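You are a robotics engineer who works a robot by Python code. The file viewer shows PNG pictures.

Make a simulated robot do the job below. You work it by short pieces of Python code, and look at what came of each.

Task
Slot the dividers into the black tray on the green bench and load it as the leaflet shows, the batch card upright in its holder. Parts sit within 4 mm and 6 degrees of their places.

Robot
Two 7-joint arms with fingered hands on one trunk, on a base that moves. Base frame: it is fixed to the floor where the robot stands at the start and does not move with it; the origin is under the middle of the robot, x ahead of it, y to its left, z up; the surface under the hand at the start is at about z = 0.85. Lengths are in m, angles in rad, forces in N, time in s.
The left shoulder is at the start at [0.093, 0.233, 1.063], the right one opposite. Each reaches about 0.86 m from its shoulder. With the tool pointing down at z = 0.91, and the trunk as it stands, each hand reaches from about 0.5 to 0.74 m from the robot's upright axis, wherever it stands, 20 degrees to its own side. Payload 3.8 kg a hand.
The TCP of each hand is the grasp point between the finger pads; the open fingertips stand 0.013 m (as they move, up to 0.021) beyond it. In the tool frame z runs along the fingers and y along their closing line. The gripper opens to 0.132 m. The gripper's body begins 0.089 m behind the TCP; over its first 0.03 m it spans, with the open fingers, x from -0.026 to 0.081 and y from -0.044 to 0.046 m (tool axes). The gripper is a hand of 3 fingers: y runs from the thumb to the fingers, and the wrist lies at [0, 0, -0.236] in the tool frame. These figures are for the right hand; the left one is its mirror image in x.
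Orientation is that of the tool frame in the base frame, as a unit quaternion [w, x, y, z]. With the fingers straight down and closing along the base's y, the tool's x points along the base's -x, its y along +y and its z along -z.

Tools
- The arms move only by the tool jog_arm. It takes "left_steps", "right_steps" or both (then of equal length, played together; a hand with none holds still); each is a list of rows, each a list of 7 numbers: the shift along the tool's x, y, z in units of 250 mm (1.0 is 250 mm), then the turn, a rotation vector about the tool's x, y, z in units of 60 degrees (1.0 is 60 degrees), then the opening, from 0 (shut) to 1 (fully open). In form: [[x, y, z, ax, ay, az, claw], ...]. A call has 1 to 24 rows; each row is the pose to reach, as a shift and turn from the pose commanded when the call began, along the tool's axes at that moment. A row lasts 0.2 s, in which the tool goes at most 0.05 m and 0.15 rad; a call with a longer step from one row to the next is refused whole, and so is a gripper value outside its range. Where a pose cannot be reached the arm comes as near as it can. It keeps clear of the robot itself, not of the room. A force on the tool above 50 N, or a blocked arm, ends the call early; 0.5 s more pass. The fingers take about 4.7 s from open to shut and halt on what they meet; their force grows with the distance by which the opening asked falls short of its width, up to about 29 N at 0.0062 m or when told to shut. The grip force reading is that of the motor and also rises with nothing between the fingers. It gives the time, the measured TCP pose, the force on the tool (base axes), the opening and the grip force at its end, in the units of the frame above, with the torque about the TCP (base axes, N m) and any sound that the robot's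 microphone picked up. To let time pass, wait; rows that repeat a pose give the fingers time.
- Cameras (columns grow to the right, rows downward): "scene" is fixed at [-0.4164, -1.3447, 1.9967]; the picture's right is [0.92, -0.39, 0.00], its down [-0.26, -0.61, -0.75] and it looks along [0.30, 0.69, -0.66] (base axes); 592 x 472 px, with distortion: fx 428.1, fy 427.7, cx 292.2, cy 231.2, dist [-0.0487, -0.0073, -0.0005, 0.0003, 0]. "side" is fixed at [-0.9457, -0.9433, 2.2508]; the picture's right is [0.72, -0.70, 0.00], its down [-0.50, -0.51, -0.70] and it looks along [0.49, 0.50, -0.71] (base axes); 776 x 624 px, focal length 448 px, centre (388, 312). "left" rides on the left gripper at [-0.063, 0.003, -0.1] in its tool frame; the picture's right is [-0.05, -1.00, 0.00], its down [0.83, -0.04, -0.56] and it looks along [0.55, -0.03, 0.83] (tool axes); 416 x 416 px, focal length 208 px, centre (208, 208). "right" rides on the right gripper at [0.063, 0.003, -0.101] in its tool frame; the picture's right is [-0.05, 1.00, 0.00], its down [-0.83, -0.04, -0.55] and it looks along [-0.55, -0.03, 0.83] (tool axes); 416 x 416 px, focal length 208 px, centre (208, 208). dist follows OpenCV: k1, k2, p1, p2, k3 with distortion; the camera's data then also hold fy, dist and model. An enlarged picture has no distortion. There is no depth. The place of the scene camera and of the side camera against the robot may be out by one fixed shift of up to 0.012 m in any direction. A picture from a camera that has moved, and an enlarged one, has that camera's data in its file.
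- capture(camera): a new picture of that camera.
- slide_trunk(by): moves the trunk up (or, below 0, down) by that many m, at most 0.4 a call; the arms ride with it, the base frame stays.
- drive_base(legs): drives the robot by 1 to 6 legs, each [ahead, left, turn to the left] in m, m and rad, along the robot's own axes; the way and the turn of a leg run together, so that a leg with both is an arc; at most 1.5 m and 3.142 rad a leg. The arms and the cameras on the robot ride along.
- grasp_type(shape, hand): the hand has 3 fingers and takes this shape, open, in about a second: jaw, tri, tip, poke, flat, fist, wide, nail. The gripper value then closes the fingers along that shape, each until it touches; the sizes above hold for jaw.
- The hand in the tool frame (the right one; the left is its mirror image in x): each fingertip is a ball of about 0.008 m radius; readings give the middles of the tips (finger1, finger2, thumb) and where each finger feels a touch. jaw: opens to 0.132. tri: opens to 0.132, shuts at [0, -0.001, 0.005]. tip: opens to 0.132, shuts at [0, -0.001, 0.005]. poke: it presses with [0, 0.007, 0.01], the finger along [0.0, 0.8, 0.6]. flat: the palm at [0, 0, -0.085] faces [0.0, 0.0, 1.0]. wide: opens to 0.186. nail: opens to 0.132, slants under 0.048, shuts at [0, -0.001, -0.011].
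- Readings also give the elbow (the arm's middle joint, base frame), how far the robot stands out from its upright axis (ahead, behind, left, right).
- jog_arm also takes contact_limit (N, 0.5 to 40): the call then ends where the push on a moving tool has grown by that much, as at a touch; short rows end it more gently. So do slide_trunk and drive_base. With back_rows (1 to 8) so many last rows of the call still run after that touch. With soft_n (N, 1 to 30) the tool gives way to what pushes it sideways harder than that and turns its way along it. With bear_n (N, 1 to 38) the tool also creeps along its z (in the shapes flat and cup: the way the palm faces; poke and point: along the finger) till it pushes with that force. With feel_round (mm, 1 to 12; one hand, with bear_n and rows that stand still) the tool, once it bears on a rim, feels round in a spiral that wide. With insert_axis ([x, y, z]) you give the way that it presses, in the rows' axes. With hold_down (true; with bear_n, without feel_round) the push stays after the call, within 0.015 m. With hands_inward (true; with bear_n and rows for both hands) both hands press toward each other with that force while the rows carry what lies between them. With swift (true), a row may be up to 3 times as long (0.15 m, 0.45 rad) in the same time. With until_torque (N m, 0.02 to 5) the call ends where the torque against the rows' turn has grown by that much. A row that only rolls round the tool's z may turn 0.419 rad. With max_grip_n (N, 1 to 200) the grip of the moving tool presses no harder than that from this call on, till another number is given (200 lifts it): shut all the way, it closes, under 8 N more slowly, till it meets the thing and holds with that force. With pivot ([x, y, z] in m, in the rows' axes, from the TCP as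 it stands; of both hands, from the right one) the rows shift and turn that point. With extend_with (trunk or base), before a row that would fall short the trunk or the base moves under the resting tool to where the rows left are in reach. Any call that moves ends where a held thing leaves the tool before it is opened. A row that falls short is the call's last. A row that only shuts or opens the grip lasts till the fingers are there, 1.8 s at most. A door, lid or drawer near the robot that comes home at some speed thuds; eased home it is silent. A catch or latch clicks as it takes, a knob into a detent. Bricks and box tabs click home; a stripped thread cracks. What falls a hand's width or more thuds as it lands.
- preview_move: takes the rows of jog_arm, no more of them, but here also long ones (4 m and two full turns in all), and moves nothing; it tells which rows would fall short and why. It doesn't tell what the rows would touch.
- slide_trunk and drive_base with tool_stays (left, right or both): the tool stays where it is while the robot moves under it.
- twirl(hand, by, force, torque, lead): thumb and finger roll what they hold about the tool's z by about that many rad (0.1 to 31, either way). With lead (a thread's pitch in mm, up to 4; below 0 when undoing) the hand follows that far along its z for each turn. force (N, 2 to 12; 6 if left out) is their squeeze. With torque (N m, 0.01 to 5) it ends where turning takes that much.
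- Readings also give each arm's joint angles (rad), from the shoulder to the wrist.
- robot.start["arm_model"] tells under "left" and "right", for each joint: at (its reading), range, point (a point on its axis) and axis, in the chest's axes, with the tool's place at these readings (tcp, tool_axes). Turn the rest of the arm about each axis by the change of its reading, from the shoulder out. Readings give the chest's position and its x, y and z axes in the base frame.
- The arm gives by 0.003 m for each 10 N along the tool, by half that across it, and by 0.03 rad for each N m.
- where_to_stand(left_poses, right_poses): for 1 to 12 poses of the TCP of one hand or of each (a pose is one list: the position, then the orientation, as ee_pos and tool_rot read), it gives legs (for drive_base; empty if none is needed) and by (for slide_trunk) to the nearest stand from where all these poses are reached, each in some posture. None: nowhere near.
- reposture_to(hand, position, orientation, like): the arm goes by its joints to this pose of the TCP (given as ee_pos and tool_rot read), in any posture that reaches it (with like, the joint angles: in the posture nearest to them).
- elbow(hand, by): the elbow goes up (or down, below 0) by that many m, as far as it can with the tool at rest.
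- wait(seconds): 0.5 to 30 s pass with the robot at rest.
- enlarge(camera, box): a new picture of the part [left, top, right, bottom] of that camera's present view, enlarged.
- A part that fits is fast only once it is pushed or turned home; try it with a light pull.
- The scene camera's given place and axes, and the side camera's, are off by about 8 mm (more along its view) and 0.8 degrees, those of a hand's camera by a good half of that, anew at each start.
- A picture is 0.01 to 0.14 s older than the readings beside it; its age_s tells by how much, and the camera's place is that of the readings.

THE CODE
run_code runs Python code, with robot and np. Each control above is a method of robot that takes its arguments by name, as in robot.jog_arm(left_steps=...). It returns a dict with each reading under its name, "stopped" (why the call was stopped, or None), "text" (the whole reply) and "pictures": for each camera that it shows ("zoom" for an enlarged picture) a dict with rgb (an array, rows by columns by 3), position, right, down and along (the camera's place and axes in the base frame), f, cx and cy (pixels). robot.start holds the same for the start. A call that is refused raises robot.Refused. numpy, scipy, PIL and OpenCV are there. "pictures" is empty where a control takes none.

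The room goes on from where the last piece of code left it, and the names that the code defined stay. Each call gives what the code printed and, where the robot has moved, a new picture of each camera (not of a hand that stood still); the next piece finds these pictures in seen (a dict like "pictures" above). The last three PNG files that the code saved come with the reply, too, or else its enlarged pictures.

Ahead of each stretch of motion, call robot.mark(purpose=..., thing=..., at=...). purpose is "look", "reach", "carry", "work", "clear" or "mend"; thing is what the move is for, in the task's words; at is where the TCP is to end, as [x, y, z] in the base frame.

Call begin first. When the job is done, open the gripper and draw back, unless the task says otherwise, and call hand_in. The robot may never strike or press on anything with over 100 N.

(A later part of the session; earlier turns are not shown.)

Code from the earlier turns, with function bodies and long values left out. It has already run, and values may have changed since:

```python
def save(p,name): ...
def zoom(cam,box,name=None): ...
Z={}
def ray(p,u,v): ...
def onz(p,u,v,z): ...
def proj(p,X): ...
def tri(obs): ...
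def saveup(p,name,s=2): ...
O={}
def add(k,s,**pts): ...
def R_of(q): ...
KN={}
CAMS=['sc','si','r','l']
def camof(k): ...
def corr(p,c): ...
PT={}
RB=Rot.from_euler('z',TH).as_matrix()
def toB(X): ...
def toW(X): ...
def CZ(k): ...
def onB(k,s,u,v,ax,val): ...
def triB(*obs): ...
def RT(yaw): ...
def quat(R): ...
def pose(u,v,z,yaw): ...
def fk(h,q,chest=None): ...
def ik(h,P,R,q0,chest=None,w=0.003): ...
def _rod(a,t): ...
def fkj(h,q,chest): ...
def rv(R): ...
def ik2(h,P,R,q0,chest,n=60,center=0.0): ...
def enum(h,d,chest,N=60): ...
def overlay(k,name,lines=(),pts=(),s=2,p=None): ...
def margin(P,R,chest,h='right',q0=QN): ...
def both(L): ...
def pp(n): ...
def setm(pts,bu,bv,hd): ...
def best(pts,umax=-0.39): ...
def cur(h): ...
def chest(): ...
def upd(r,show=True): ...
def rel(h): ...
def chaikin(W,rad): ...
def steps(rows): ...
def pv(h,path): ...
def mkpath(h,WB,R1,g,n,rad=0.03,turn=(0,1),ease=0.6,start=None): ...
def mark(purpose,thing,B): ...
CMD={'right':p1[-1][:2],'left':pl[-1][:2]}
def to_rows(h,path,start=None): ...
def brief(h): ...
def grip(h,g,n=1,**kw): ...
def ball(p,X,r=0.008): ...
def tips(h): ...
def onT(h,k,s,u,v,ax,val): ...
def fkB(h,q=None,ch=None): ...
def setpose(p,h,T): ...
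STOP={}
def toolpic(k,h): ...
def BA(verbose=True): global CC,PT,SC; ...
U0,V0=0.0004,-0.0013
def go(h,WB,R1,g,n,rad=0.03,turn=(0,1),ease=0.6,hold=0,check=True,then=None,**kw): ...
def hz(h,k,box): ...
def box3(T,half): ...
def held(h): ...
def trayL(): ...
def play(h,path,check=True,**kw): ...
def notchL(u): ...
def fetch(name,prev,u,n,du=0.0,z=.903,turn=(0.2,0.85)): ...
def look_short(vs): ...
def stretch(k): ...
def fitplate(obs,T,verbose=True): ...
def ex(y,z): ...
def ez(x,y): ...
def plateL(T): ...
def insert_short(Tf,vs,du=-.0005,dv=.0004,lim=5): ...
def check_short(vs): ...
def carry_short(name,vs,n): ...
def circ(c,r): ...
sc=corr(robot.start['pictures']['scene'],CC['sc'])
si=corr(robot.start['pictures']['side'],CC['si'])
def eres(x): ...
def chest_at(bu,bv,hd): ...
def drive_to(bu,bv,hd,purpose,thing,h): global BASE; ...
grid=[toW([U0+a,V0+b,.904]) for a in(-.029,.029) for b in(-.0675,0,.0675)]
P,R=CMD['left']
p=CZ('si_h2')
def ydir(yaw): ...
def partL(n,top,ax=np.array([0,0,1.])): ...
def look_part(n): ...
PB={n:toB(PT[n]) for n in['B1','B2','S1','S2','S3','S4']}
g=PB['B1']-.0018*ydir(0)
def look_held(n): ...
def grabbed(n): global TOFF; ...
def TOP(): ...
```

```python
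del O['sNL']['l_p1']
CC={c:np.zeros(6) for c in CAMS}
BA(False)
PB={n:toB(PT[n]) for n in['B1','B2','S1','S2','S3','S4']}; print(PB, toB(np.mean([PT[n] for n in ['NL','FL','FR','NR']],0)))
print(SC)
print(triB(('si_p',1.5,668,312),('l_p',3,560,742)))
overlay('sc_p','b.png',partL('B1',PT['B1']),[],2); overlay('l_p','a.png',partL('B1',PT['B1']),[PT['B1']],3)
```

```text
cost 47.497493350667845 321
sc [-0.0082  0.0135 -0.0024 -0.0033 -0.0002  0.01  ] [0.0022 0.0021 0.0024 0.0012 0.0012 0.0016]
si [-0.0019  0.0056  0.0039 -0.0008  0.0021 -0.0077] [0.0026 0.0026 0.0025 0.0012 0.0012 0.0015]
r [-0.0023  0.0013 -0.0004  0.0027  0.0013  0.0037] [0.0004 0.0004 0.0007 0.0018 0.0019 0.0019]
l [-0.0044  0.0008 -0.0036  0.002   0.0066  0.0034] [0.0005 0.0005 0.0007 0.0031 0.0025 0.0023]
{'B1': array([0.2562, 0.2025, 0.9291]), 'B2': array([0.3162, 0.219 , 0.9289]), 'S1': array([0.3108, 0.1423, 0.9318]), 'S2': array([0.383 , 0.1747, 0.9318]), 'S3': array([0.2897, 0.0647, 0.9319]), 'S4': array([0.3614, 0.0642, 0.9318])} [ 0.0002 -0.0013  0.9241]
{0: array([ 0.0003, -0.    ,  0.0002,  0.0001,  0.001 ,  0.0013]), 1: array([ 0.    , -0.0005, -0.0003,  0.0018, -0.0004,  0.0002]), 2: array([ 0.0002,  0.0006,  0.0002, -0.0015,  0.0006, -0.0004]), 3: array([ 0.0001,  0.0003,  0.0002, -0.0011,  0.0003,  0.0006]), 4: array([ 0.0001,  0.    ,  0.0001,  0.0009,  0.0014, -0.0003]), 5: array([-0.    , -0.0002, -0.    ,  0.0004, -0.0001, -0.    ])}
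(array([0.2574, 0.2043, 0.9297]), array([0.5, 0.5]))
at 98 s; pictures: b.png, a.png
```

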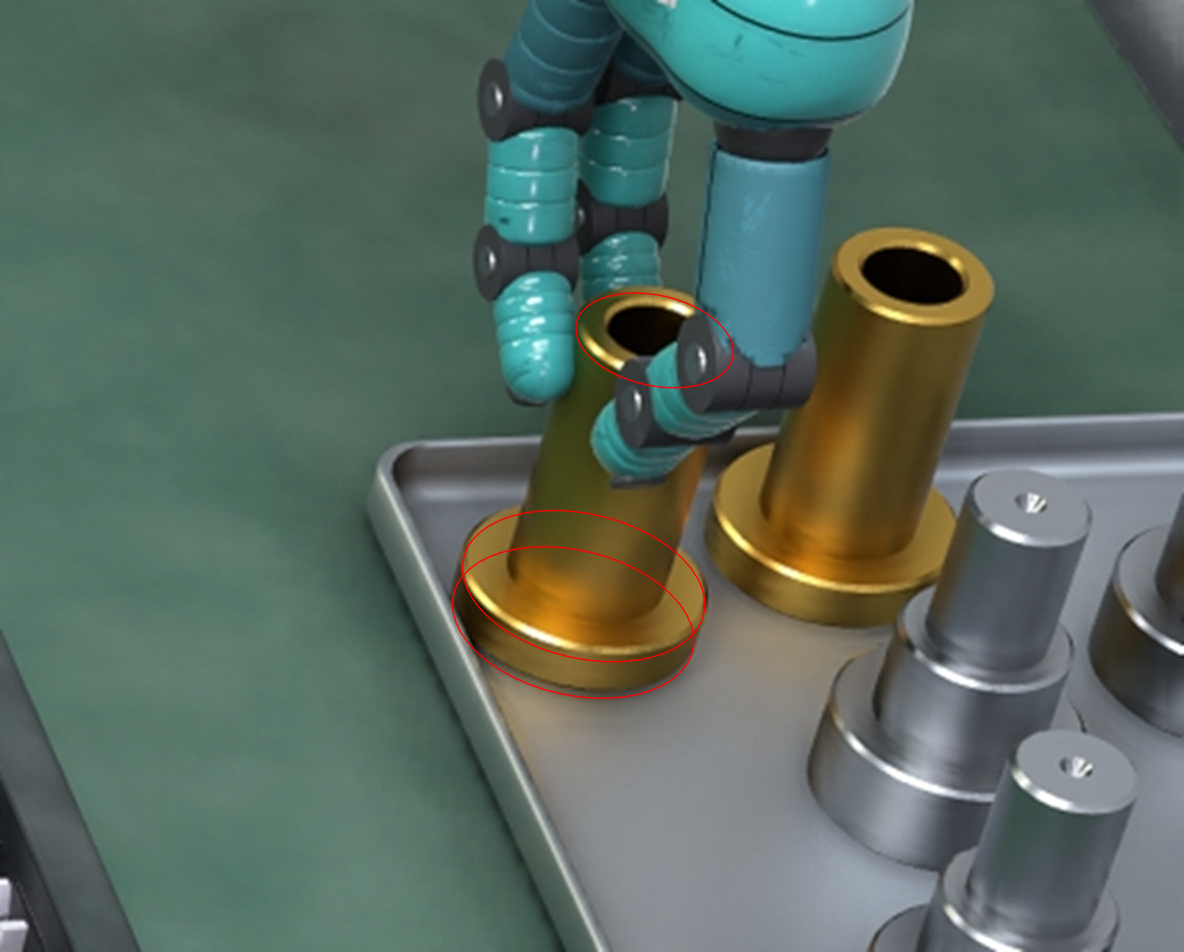

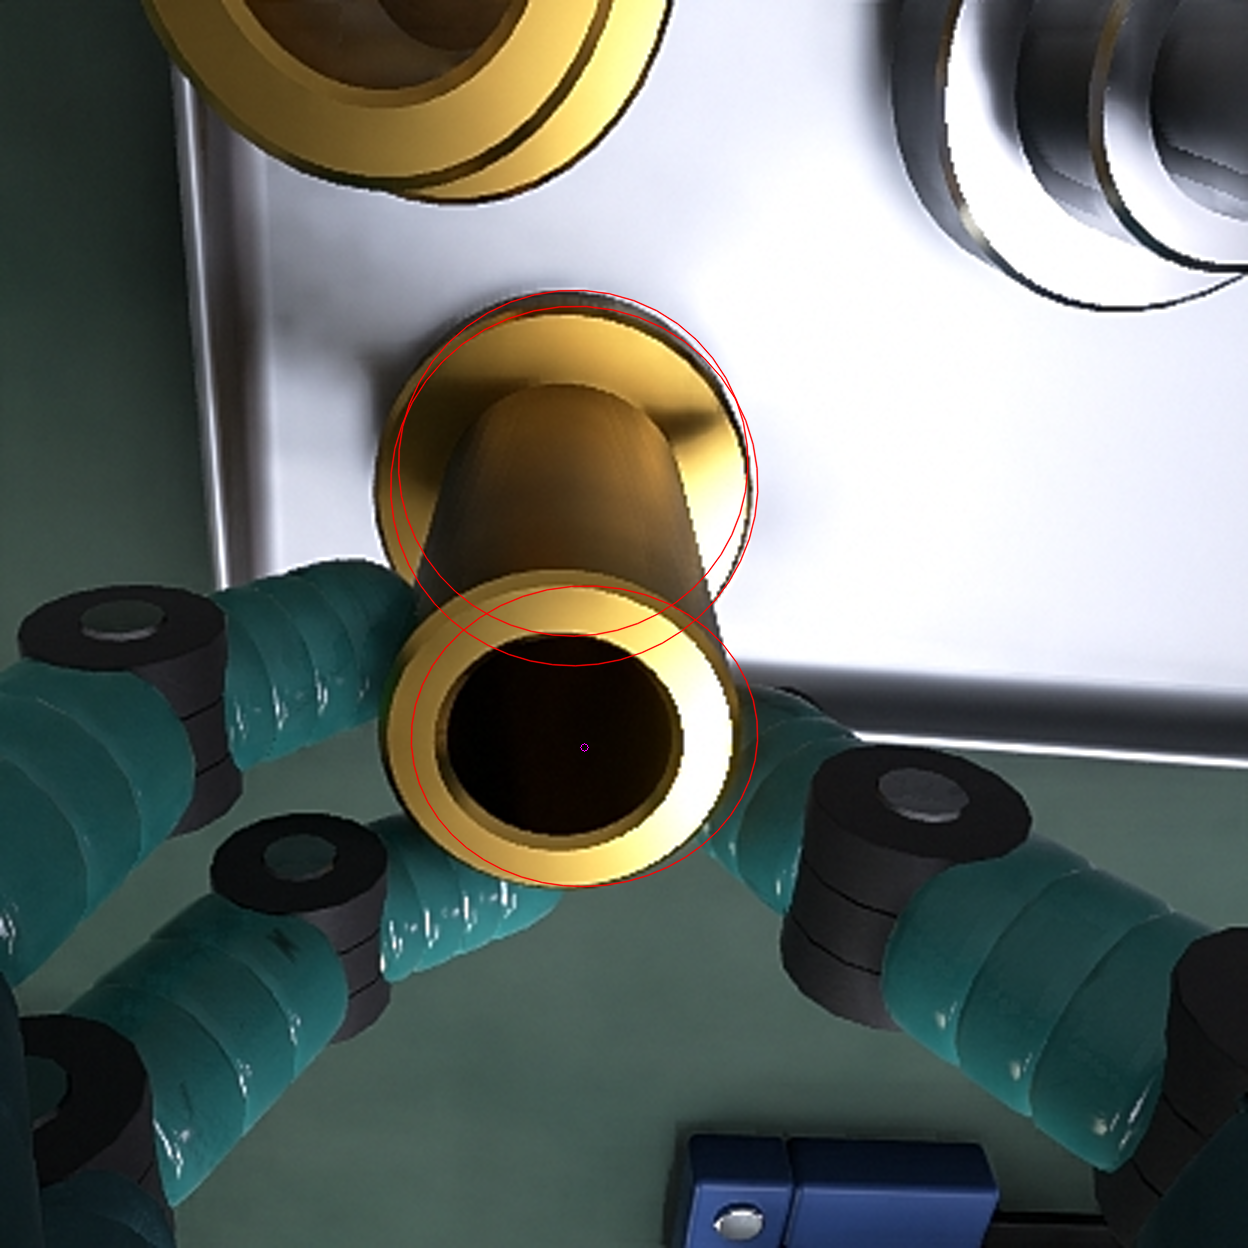

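```python
sc=corr(robot.start['pictures']['scene'],CC['sc']); si=corr(robot.start['pictures']['side'],CC['si'])
PB['B1']=np.array([.2566,.2042,.929]); g=PB['B1']-.0018*ydir(0)
mark('mend','first bush',[g[0],g[1],.921])
grip('left',.30)
go('left',[[g[0],g[1],.921]],RT(0),.30,2,hold=1,then=0.0)
grabbed('B1'); look_held('B1')
```

```text
t 99.7 stopped: None | pos [0.2479 0.2005 0.9219] ypr [ 0.11  0.11 -0.02] open 0.0387 grip 0.0 F [ 0.3  0.3 -0.2] M [-0.01 -0.04 -0.01]
   q [1.785, 1.953, -1.216, 1.765, -1.272, 1.581, -0.257] tips [[-0.0121, 0.0276, 0.0048], [0.0118, 0.0279, 0.0043], [0.0005, -0.0294, 0.0042]] meas-cmd [-0.0001 -0.      0.0009]
   > left_mean force: [-0.32, 0.16, -0.09]
   > right_mean force: [0.27, -0.13, 0.11]
t 101.6 stopped: None | pos [0.2573 0.2019 0.9211] ypr [0.11 0.13 0.09] open 0.0244 grip 15.6 F [ 0.8 -0.6  0.3] M [ 0.03 -0.03 -0.01]
   q [1.78, 1.948, -1.216, 1.733, -1.276, 1.583, -0.283] tips [[-0.0121, 0.0222, 0.0047], [0.0119, 0.0195, 0.005], [0.0006, -0.019, 0.0045]] meas-cmd [ 0.0007 -0.0005  0.0001]
   > left_mean force: [-0.03, -0.06, -0.08]
   > left_touch: [[-0.0089, 0.0168, 0.0038], [0.0084, 0.0165, 0.0051], [-0.0001, -0.0135, 0.0041]]
   > right_mean force: [-0.03, 0.04, -0.05]
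   fk [0.2564 0.2013 0.9204] [ 0.0486  0.1845 -0.1188] cmd [0.2566 0.2024 0.921 ]
at 102 s; pictures: scene, left, side, b.png, c.png, a.png
```

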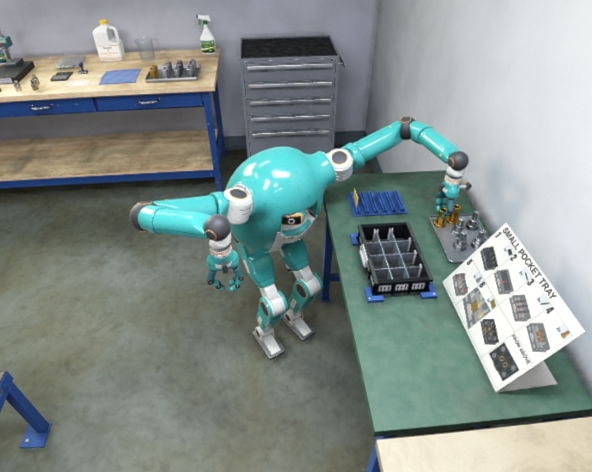

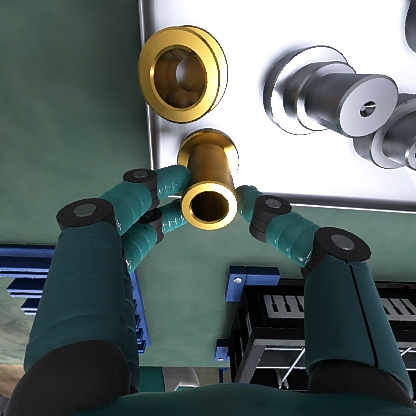

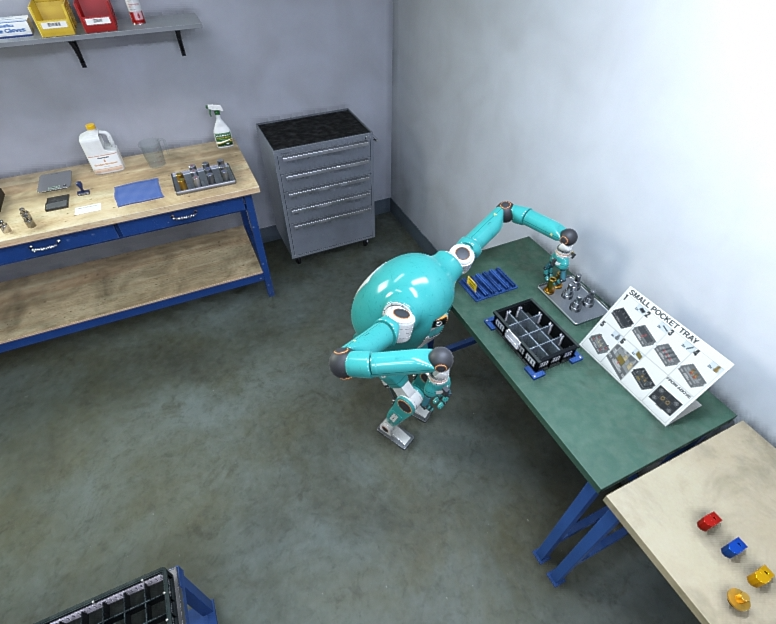

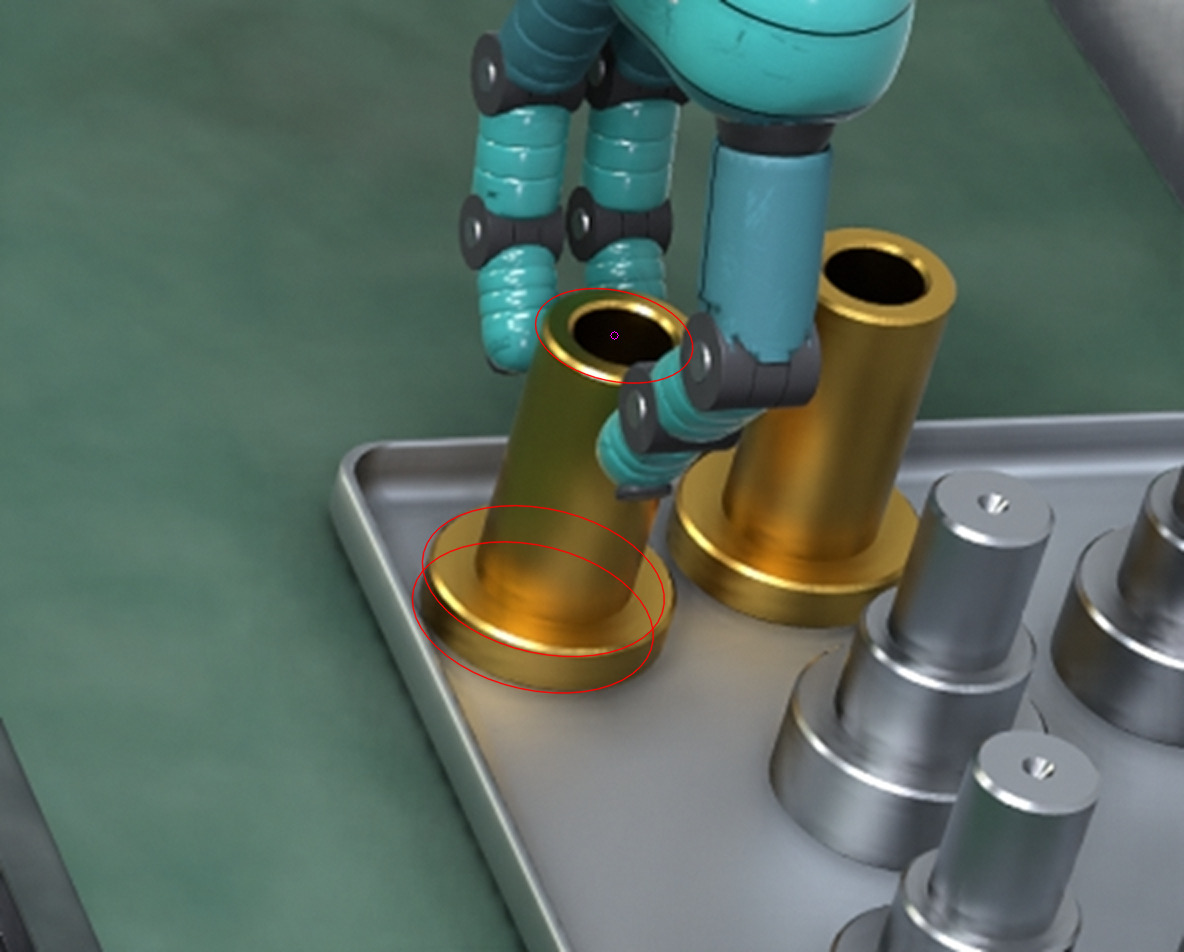

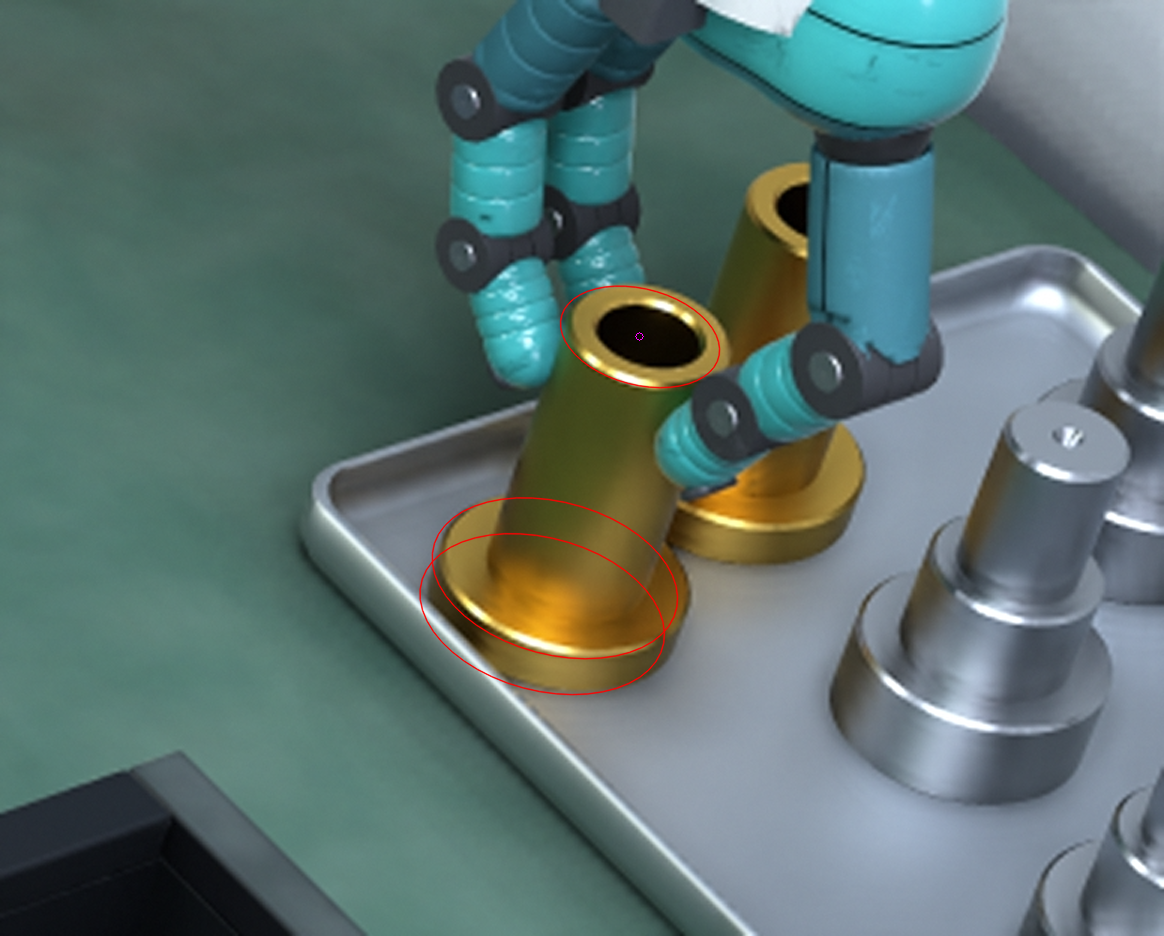

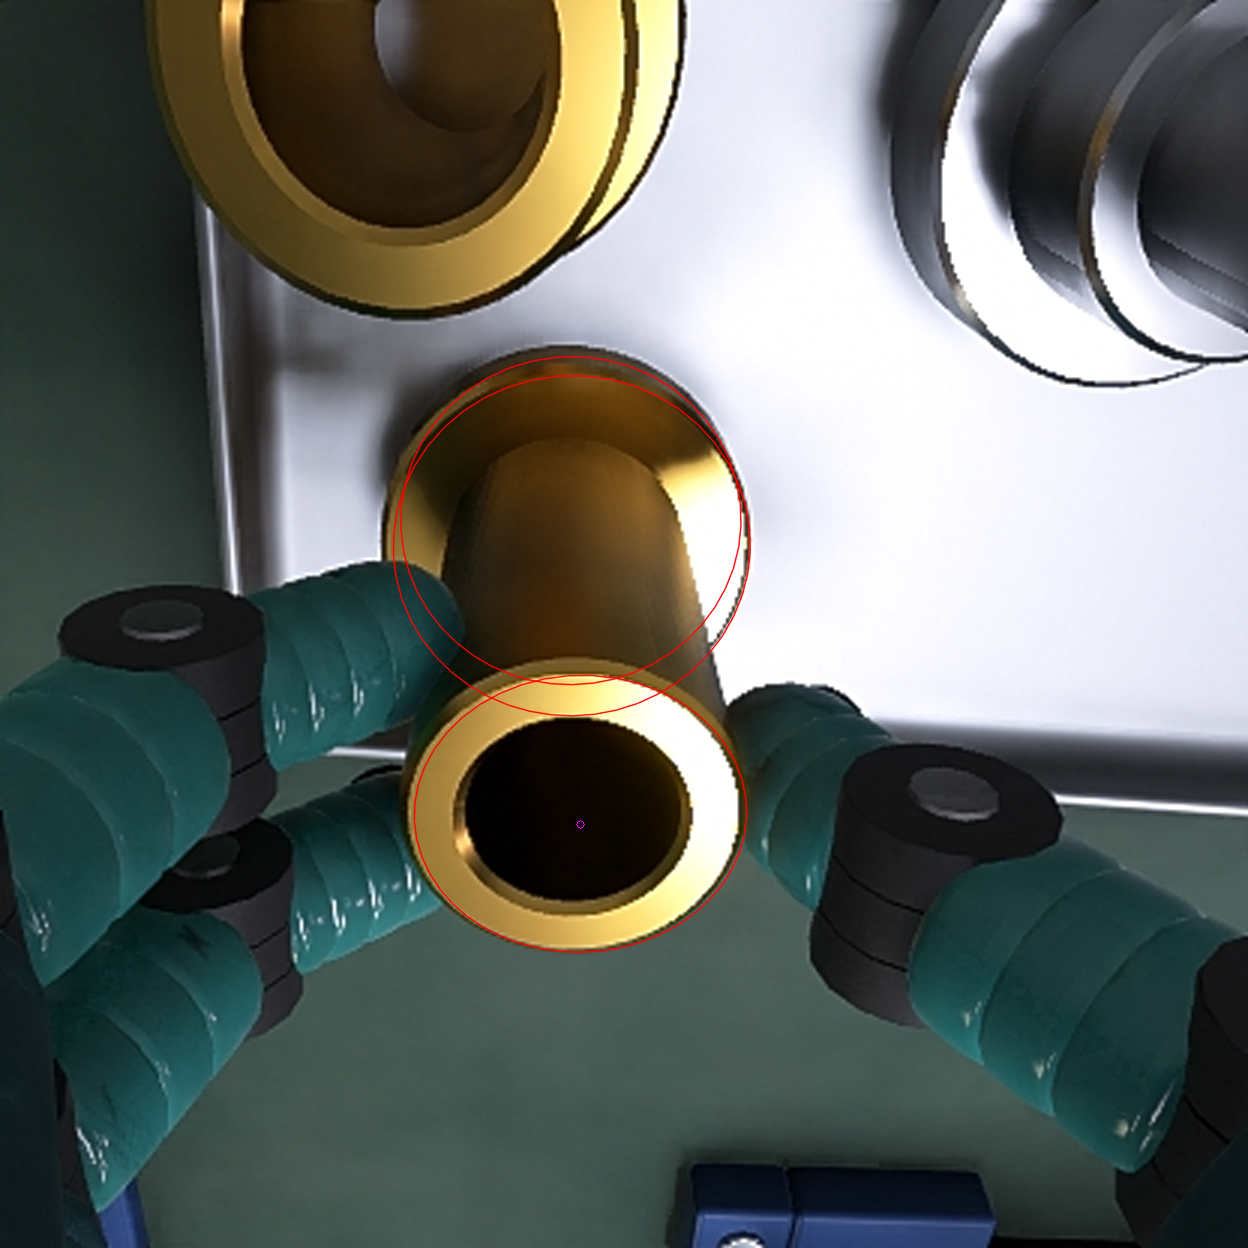

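```python
PB['B1']=np.array([.2577,.2045,.929]); grabbed('B1')
UP,VP=0.0003,-0.0005
def carry_part(n,name,pk,n_rows,zh,yaw=0,zc=1.006,r1=(0.05,0.06),turn=(.25,.85)):
    c=toB(CMD['left'][0]); off=(RT(yaw)@TOFF)@RB; u,v=UP+pk[0]-off[0],VP+pk[1]-off[1]
    mark('carry',name,[u,v,c[2]+.001])
    go('left',[[c[0],c[1],zc],[u,v,zc],[u,v,zh]],RT(yaw),0.0,n_rows,rad=[r1,(0.04,0.03)],turn=turn,hold=1)
def pocketL(pk):
    return [([toW([UP+pk[0]+a*.0275,VP+pk[1]+b*.03225,.904]) for a,b in[(1,1),(1,-1),(-1,-1),(-1,1),(1,1)]],(0,255,0))]
def partL(n,top,ax=np.array([0,0,1.])):
    prof=[(0,.0155),(.0655,.025),(.0755,.025)] if n[0]=='B' else [(0,.011),(.0335,.0167),(.0575,.025),(.0785,.025)]
    a=np.cross(ax,[0,1,0]); a/=np.linalg.norm(a); b=np.cross(ax,a)
    return [[top-ax*d+r*(a*np.cos(w)+b*np.sin(w)) for w in np.linspace(0,2*np.pi,48)] for d,r in prof]
def look_held(n,pk=None):
    c=CMD['left'][0]-[0,0,.04]; ex_=pocketL(pk) if pk else []
    for k,cam,cp,nm,w in[('sc_p','scene',sc,'b.png',30),('si_p','side',si,'c.png',26)]:
        u=proj(cp,c); Z[k]=zoom(cam,[int(u[0]-w),int(u[1]-w*.8),int(u[0]+w),int(u[1]+w*.8)])
        overlay(k,nm,partL(n,TOP())+ex_,[TOP()],2 if cam=='scene' else 1.5)
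    p=hz('left','l_p',[113,70,323,280]); overlay('l_p','a.png',partL(n,TOP())+ex_,[TOP()],3)
pk=(0,-.03375)
carry_part('B1','first bush',pk,19,.981); look_held('B1',pk)
```

```text
t 106.0 stopped: None | pos [-0.0015 -0.0356  0.9814] ypr [ 0.11  0.11 -0.02] open 0.0235 grip 21.6 F [ 0.1 -0.5 -4.2] M [-0.01 -0.    0.  ]
   q [2.187, 1.127, -1.208, 1.686, -1.283, 1.778, 0.569] tips [[-0.0121, 0.0222, 0.0047], [0.0119, 0.0195, 0.005], [0.0001, -0.0182, 0.0048]] meas-cmd [-0.0007  0.0007  0.0004]
   > left_touch: [[-0.0102, 0.017, 0.0051], [0.0081, 0.0157, 0.0056], [-0.0018, -0.0123, 0.0041]]
   fk [ 0.0002 -0.0368  0.9814] [ 0.0534  0.1571 -0.0817] cmd [-0.0008 -0.0364  0.981 ]
at 106 s; pictures: scene, left, side, b.png, c.png, a.png
```

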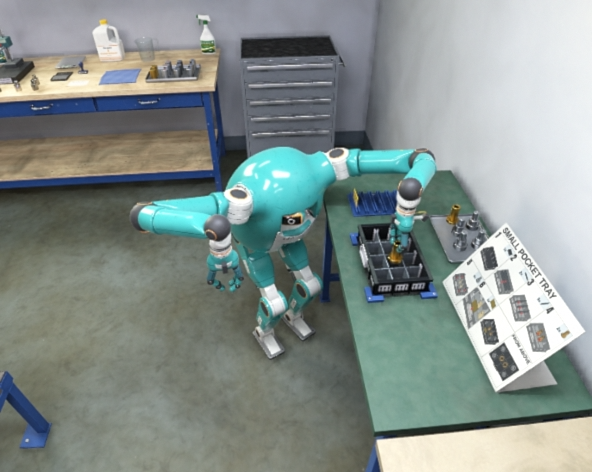

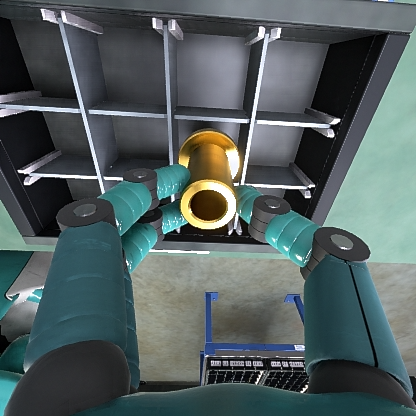

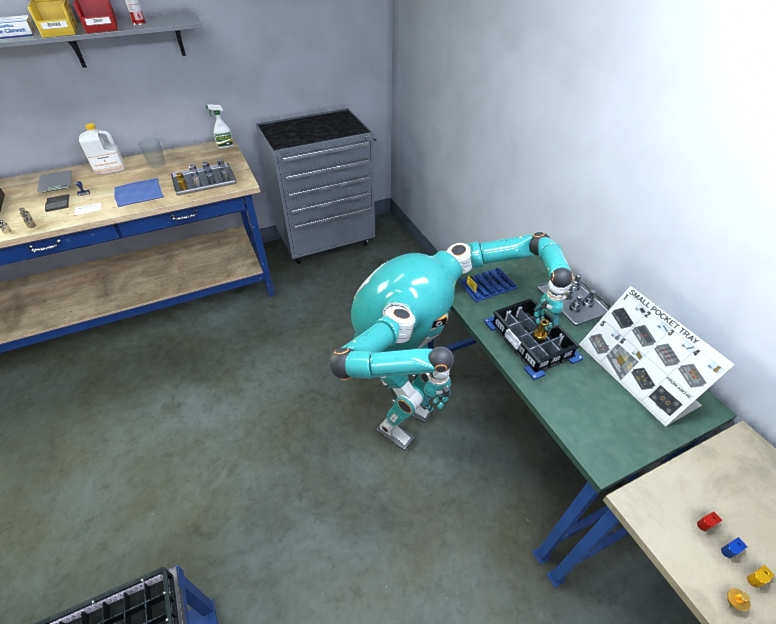

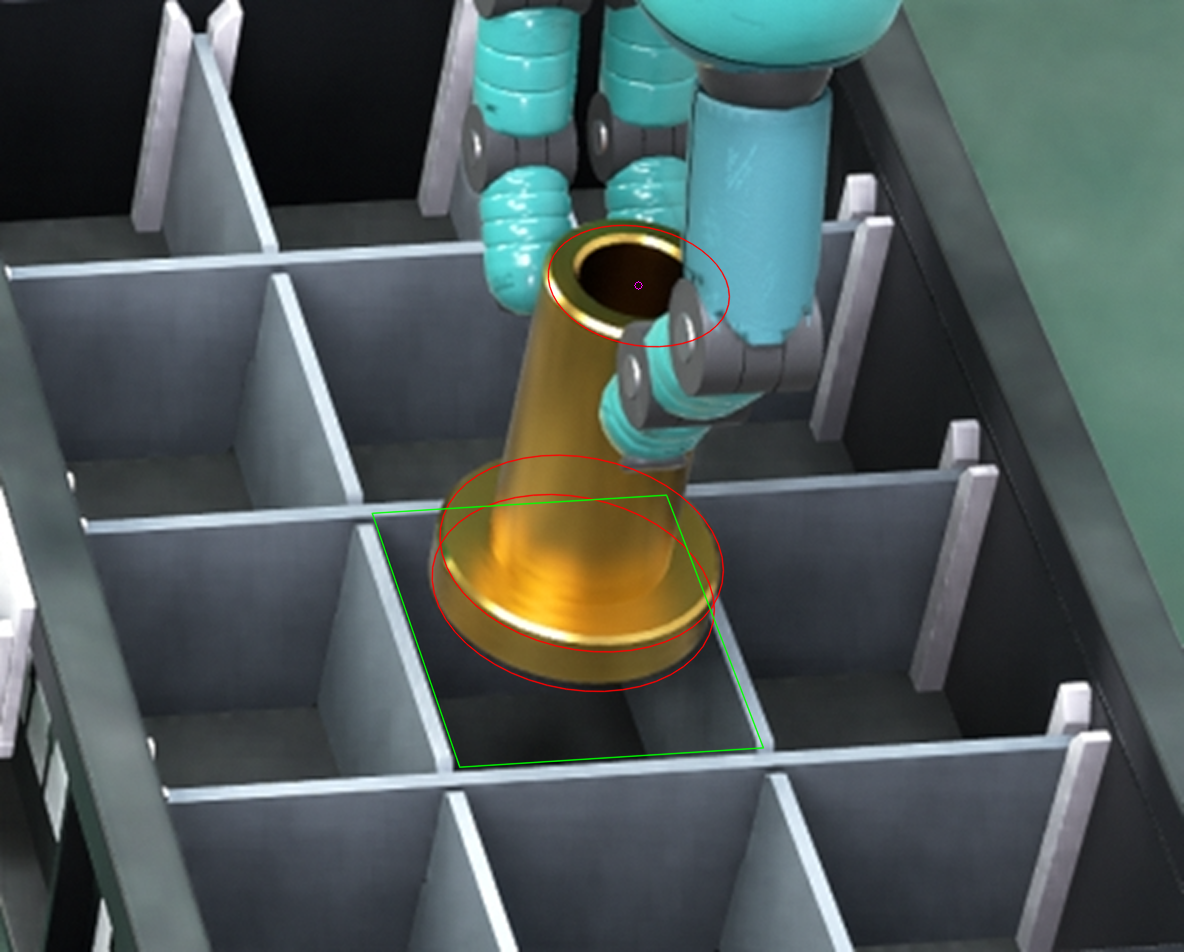

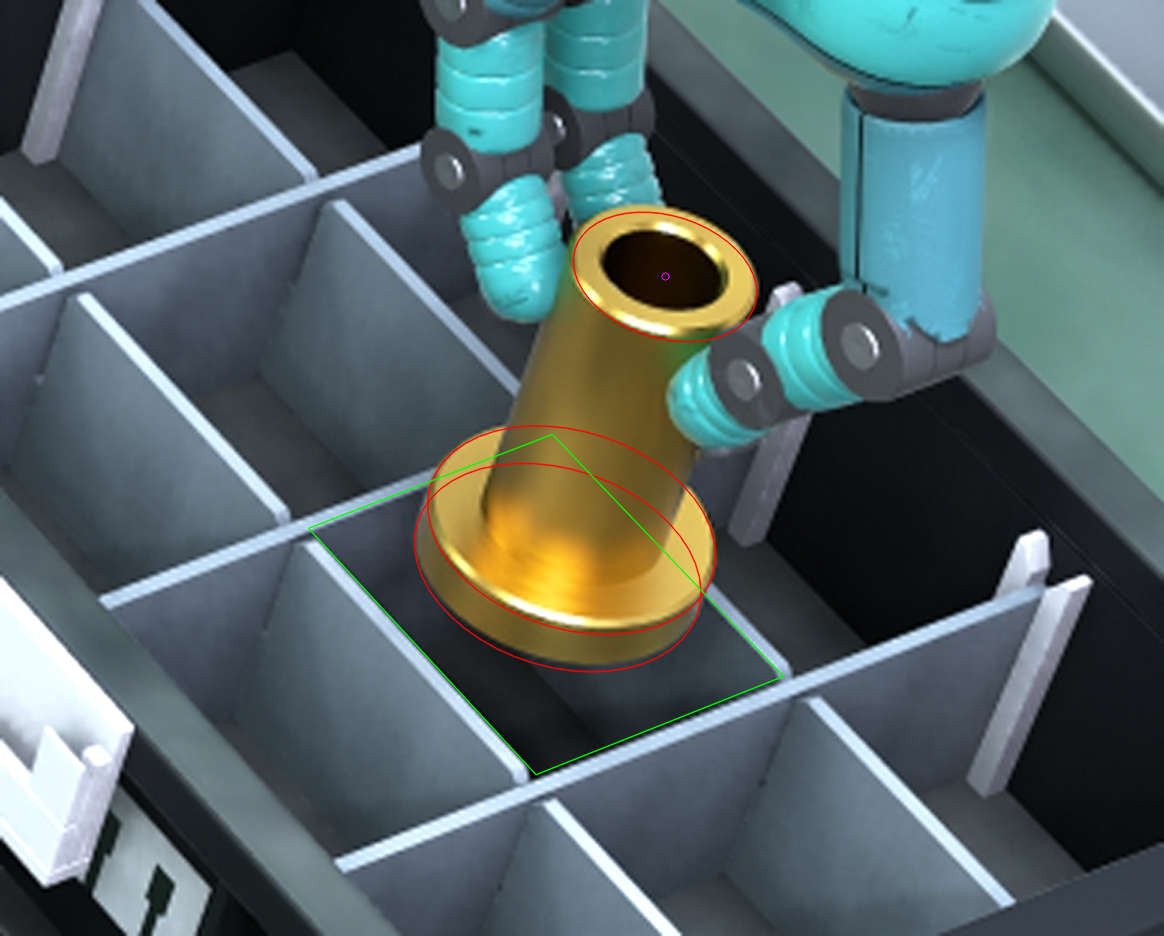

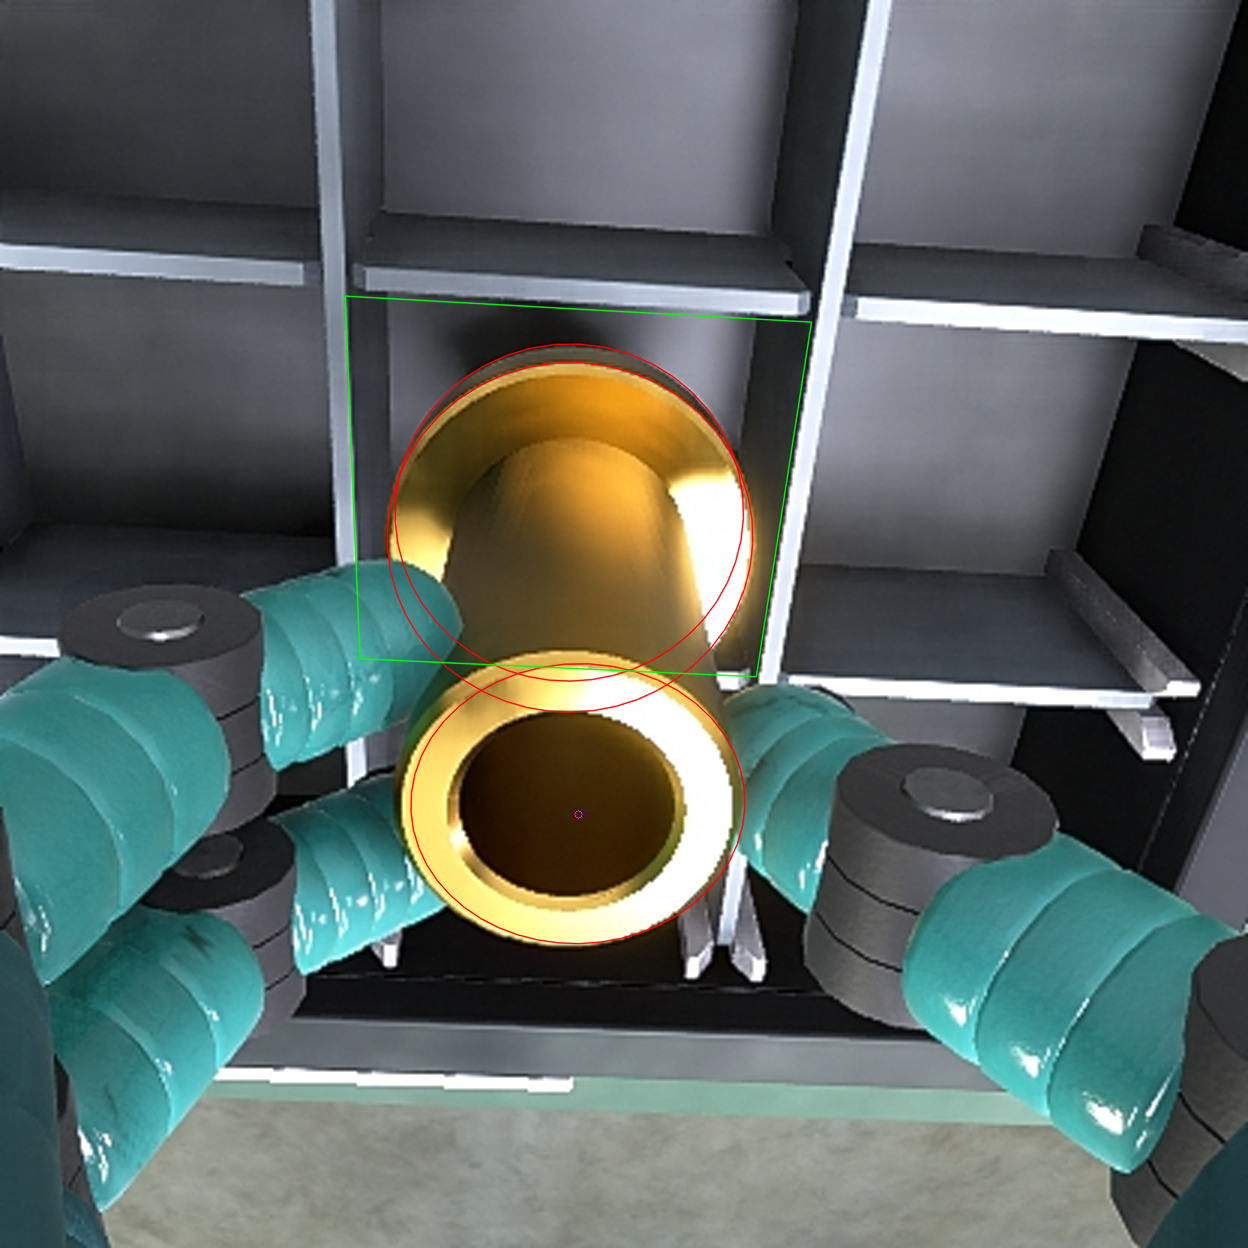

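```python
def lower(du,dv,z,lim,n=13):
    c=toB(CMD['left'][0])
    return go('left',[[c[0]+du,c[1]+dv,c[2]-.005],[c[0]+du,c[1]+dv,z]],CMD['left'][1],0.0,n,rad=.002,ease=.3,contact_limit=lim)
def look_set(n,pk):
    top=toW([UP+pk[0],VP+pk[1],.854+(.0755 if n[0]=='B' else .0785)]); c=top-[0,0,.02]
    for k,cam,cp,nm,w in[('si_p','side',si,'c.png',26)]:
        u=proj(cp,c); Z[k]=zoom(cam,[int(u[0]-w),int(u[1]-w*.8),int(u[0]+w),int(u[1]+w*.8)])
        overlay(k,nm,partL(n,top)[:2]+pocketL(pk),[top],1.5)
    p=hz('left','l_p',[93,50,343,300]); overlay('l_p','a.png',partL(n,top)+pocketL(pk),[top],2)
lower(0,-.0007,.918,5); look_set('B1',pk)
```

```text
t 109.5 stopped: stopped in row 13 (left hand): the force on the tool changed by as much as was asked; the commanded pose now lies on the row's line, as far along as the tool got | pos [-0.0019 -0.0379  0.922 ] ypr [ 0.11  0.11 -0.02] open 0.0238 grip 21.7 F [-0.5 -0.4 -1.6] M [ 0.   -0.01 -0.02]
   q [2.079, 1.129, -1.234, 1.759, -1.361, 1.676, 0.59] tips [[-0.0121, 0.0222, 0.0047], [0.0119, 0.0195, 0.005], [0.0001, -0.0182, 0.0048]] meas-cmd [-0.0011 -0.0008  0.0002]
   > left_touch: [[-0.0105, 0.0166, 0.0054], [0.0074, 0.0157, 0.0047], [-0.0007, -0.0138, 0.0038]]
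   > stopped in row 13 (left hand): the force on the tool changed by as much as was asked; the commanded pose now lies on the row's line, as far along as the tool got
   fk [-0.0007 -0.0377  0.9216] [-0.0003  0.227  -0.0053] cmd [-0.0008 -0.037   0.9218]
at 109 s; pictures: scene, left, side, c.png, a.png
```

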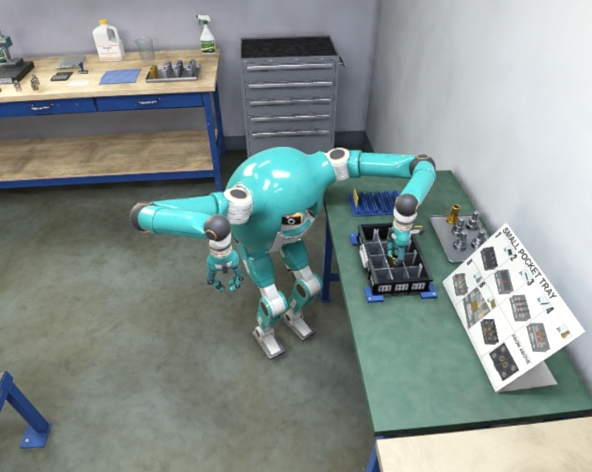

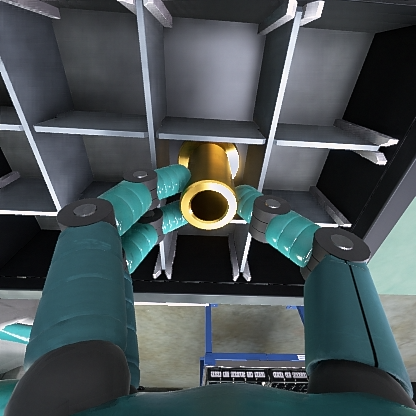

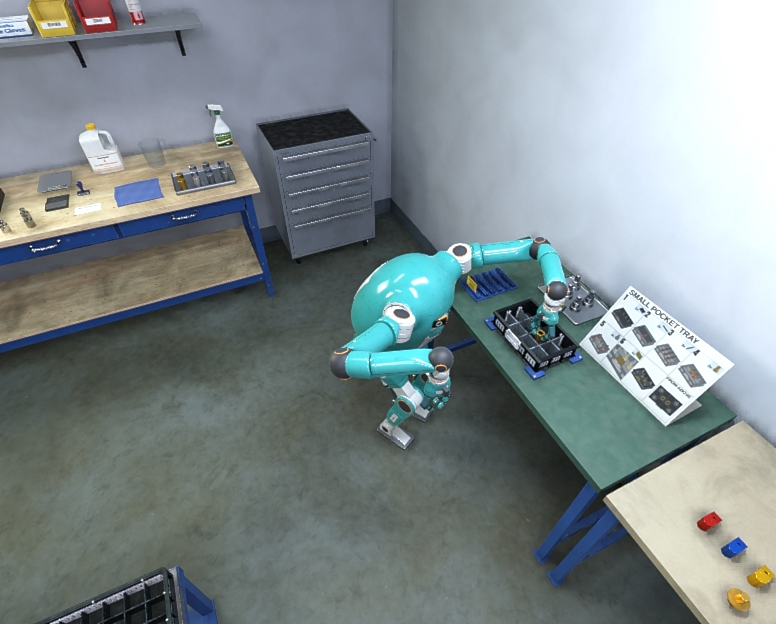

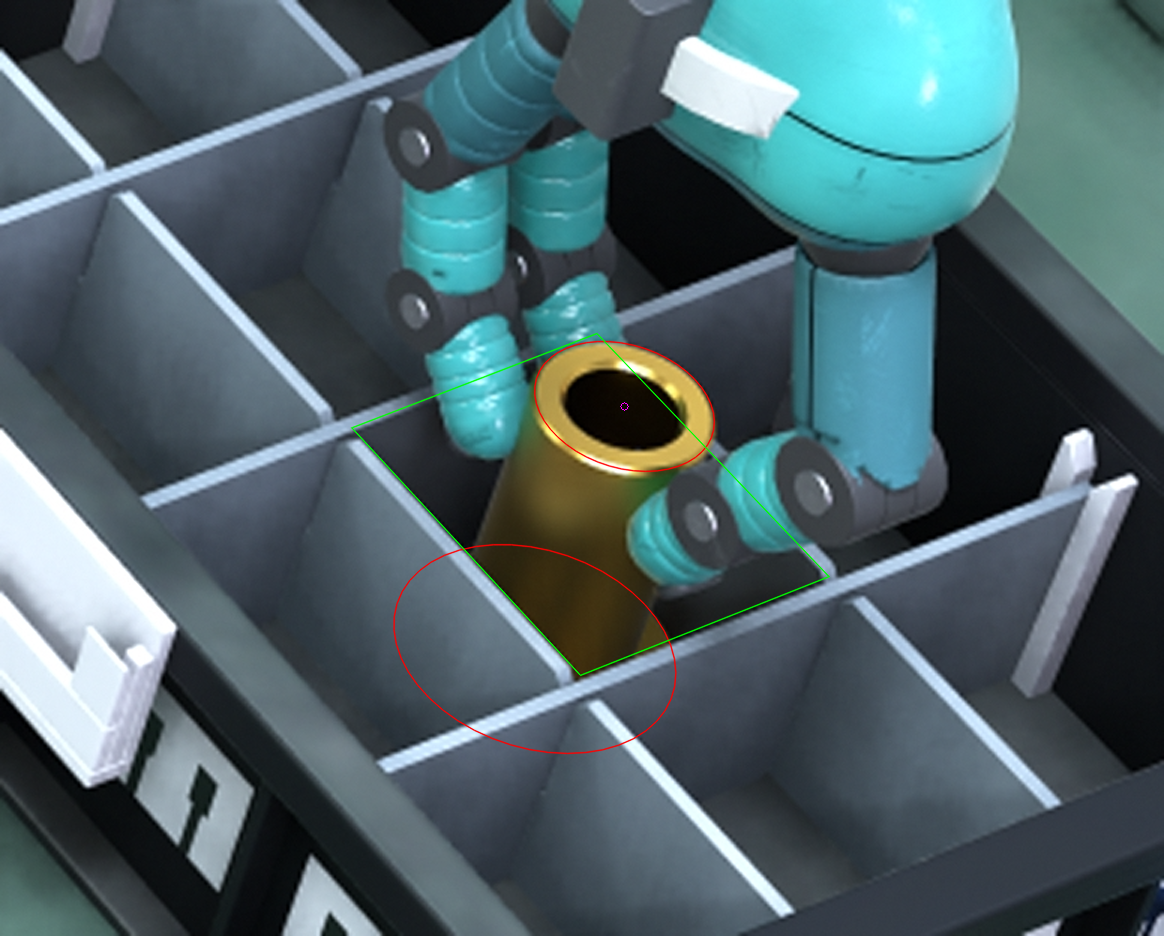

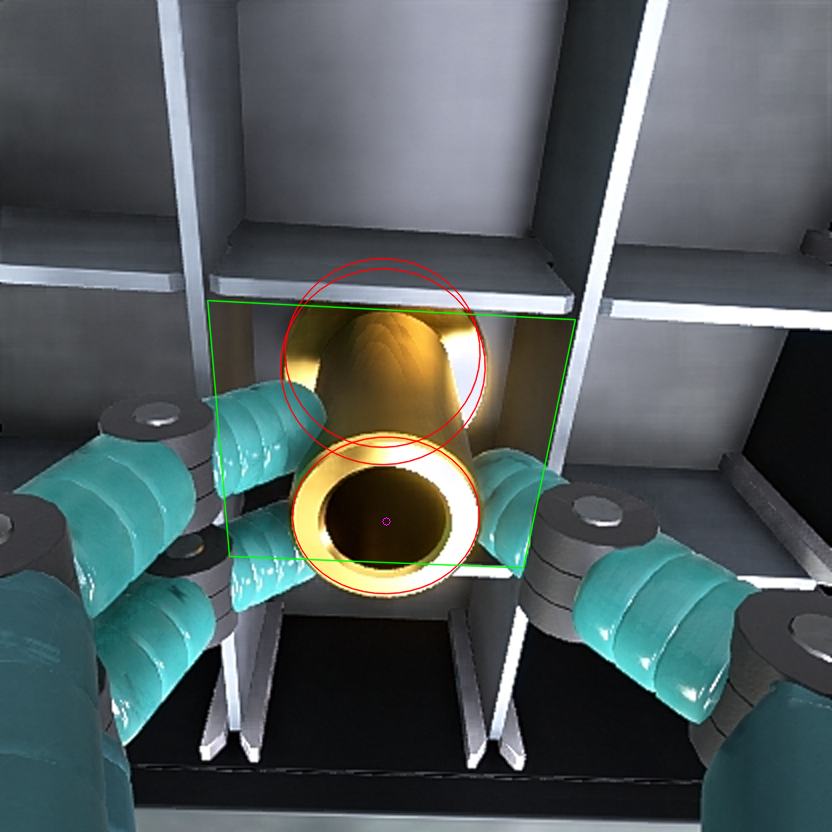

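```python
def fetch_part(n,name,prev,g_rel,g_app,n_rows,yaw=0,zg=.921,yo=.0018,zc=.968):
    c=toB(CMD['left'][0]); g=PB[n]-yo*ydir(yaw)
    mark('clear',prev,[c[0],c[1],.96])
    grip('left',g_rel)
    mark('reach',name,[g[0],g[1],zg])
    go('left',[[c[0],c[1],zc],[g[0],g[1],zc],[g[0],g[1],PB[n][2]+.021]],RT(yaw),lambda t:g_rel if t<.3 else g_app,n_rows,rad=[(0.018,0.05),(0.05,0.016)],turn=(.25,.9))
    look_part(n)
fetch_part('B2','second bush','first bush',.29,.29,17)
```

```text
t 110.6 stopped: None | pos [-0.0018 -0.0355  0.9221] ypr [ 0.11  0.11 -0.02] open 0.0394 grip 0.1 F [ 0.  -0.9  1.2] M [-0.01 -0.01 -0.01]
   q [2.077, 1.133, -1.234, 1.763, -1.361, 1.674, 0.592] tips [[-0.0119, 0.0266, 0.0056], [0.0116, 0.0272, 0.0055], [0.0001, -0.0281, 0.0035]] meas-cmd [-0.001   0.0016  0.0003]
   > left_mean force: [-0.45, -0.19, -0.45]
   > right_mean force: [-0.04, 0.15, 0.05]
t 114.4 stopped: None | pos [0.3164 0.2171 0.9517] ypr [ 0.11  0.23 -0.04] open 0.0394 grip 0.0 F [-0.2  0.   0.5] M [-0.02 -0.02  0.  ]
   q [1.822, 1.892, -1.192, 1.447, -1.312, 1.709, -0.489] tips [[-0.0119, 0.0266, 0.0056], [0.0116, 0.0272, 0.0055], [0.0001, -0.0281, 0.0035]] meas-cmd [ 0.0002 -0.0001  0.0018]
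   fk [0.3167 0.2178 0.9508] [ 0.1464  0.2667 -0.0896] cmd [0.3162 0.2172 0.9499]
at 114 s; pictures: scene, left, side, a.png
```

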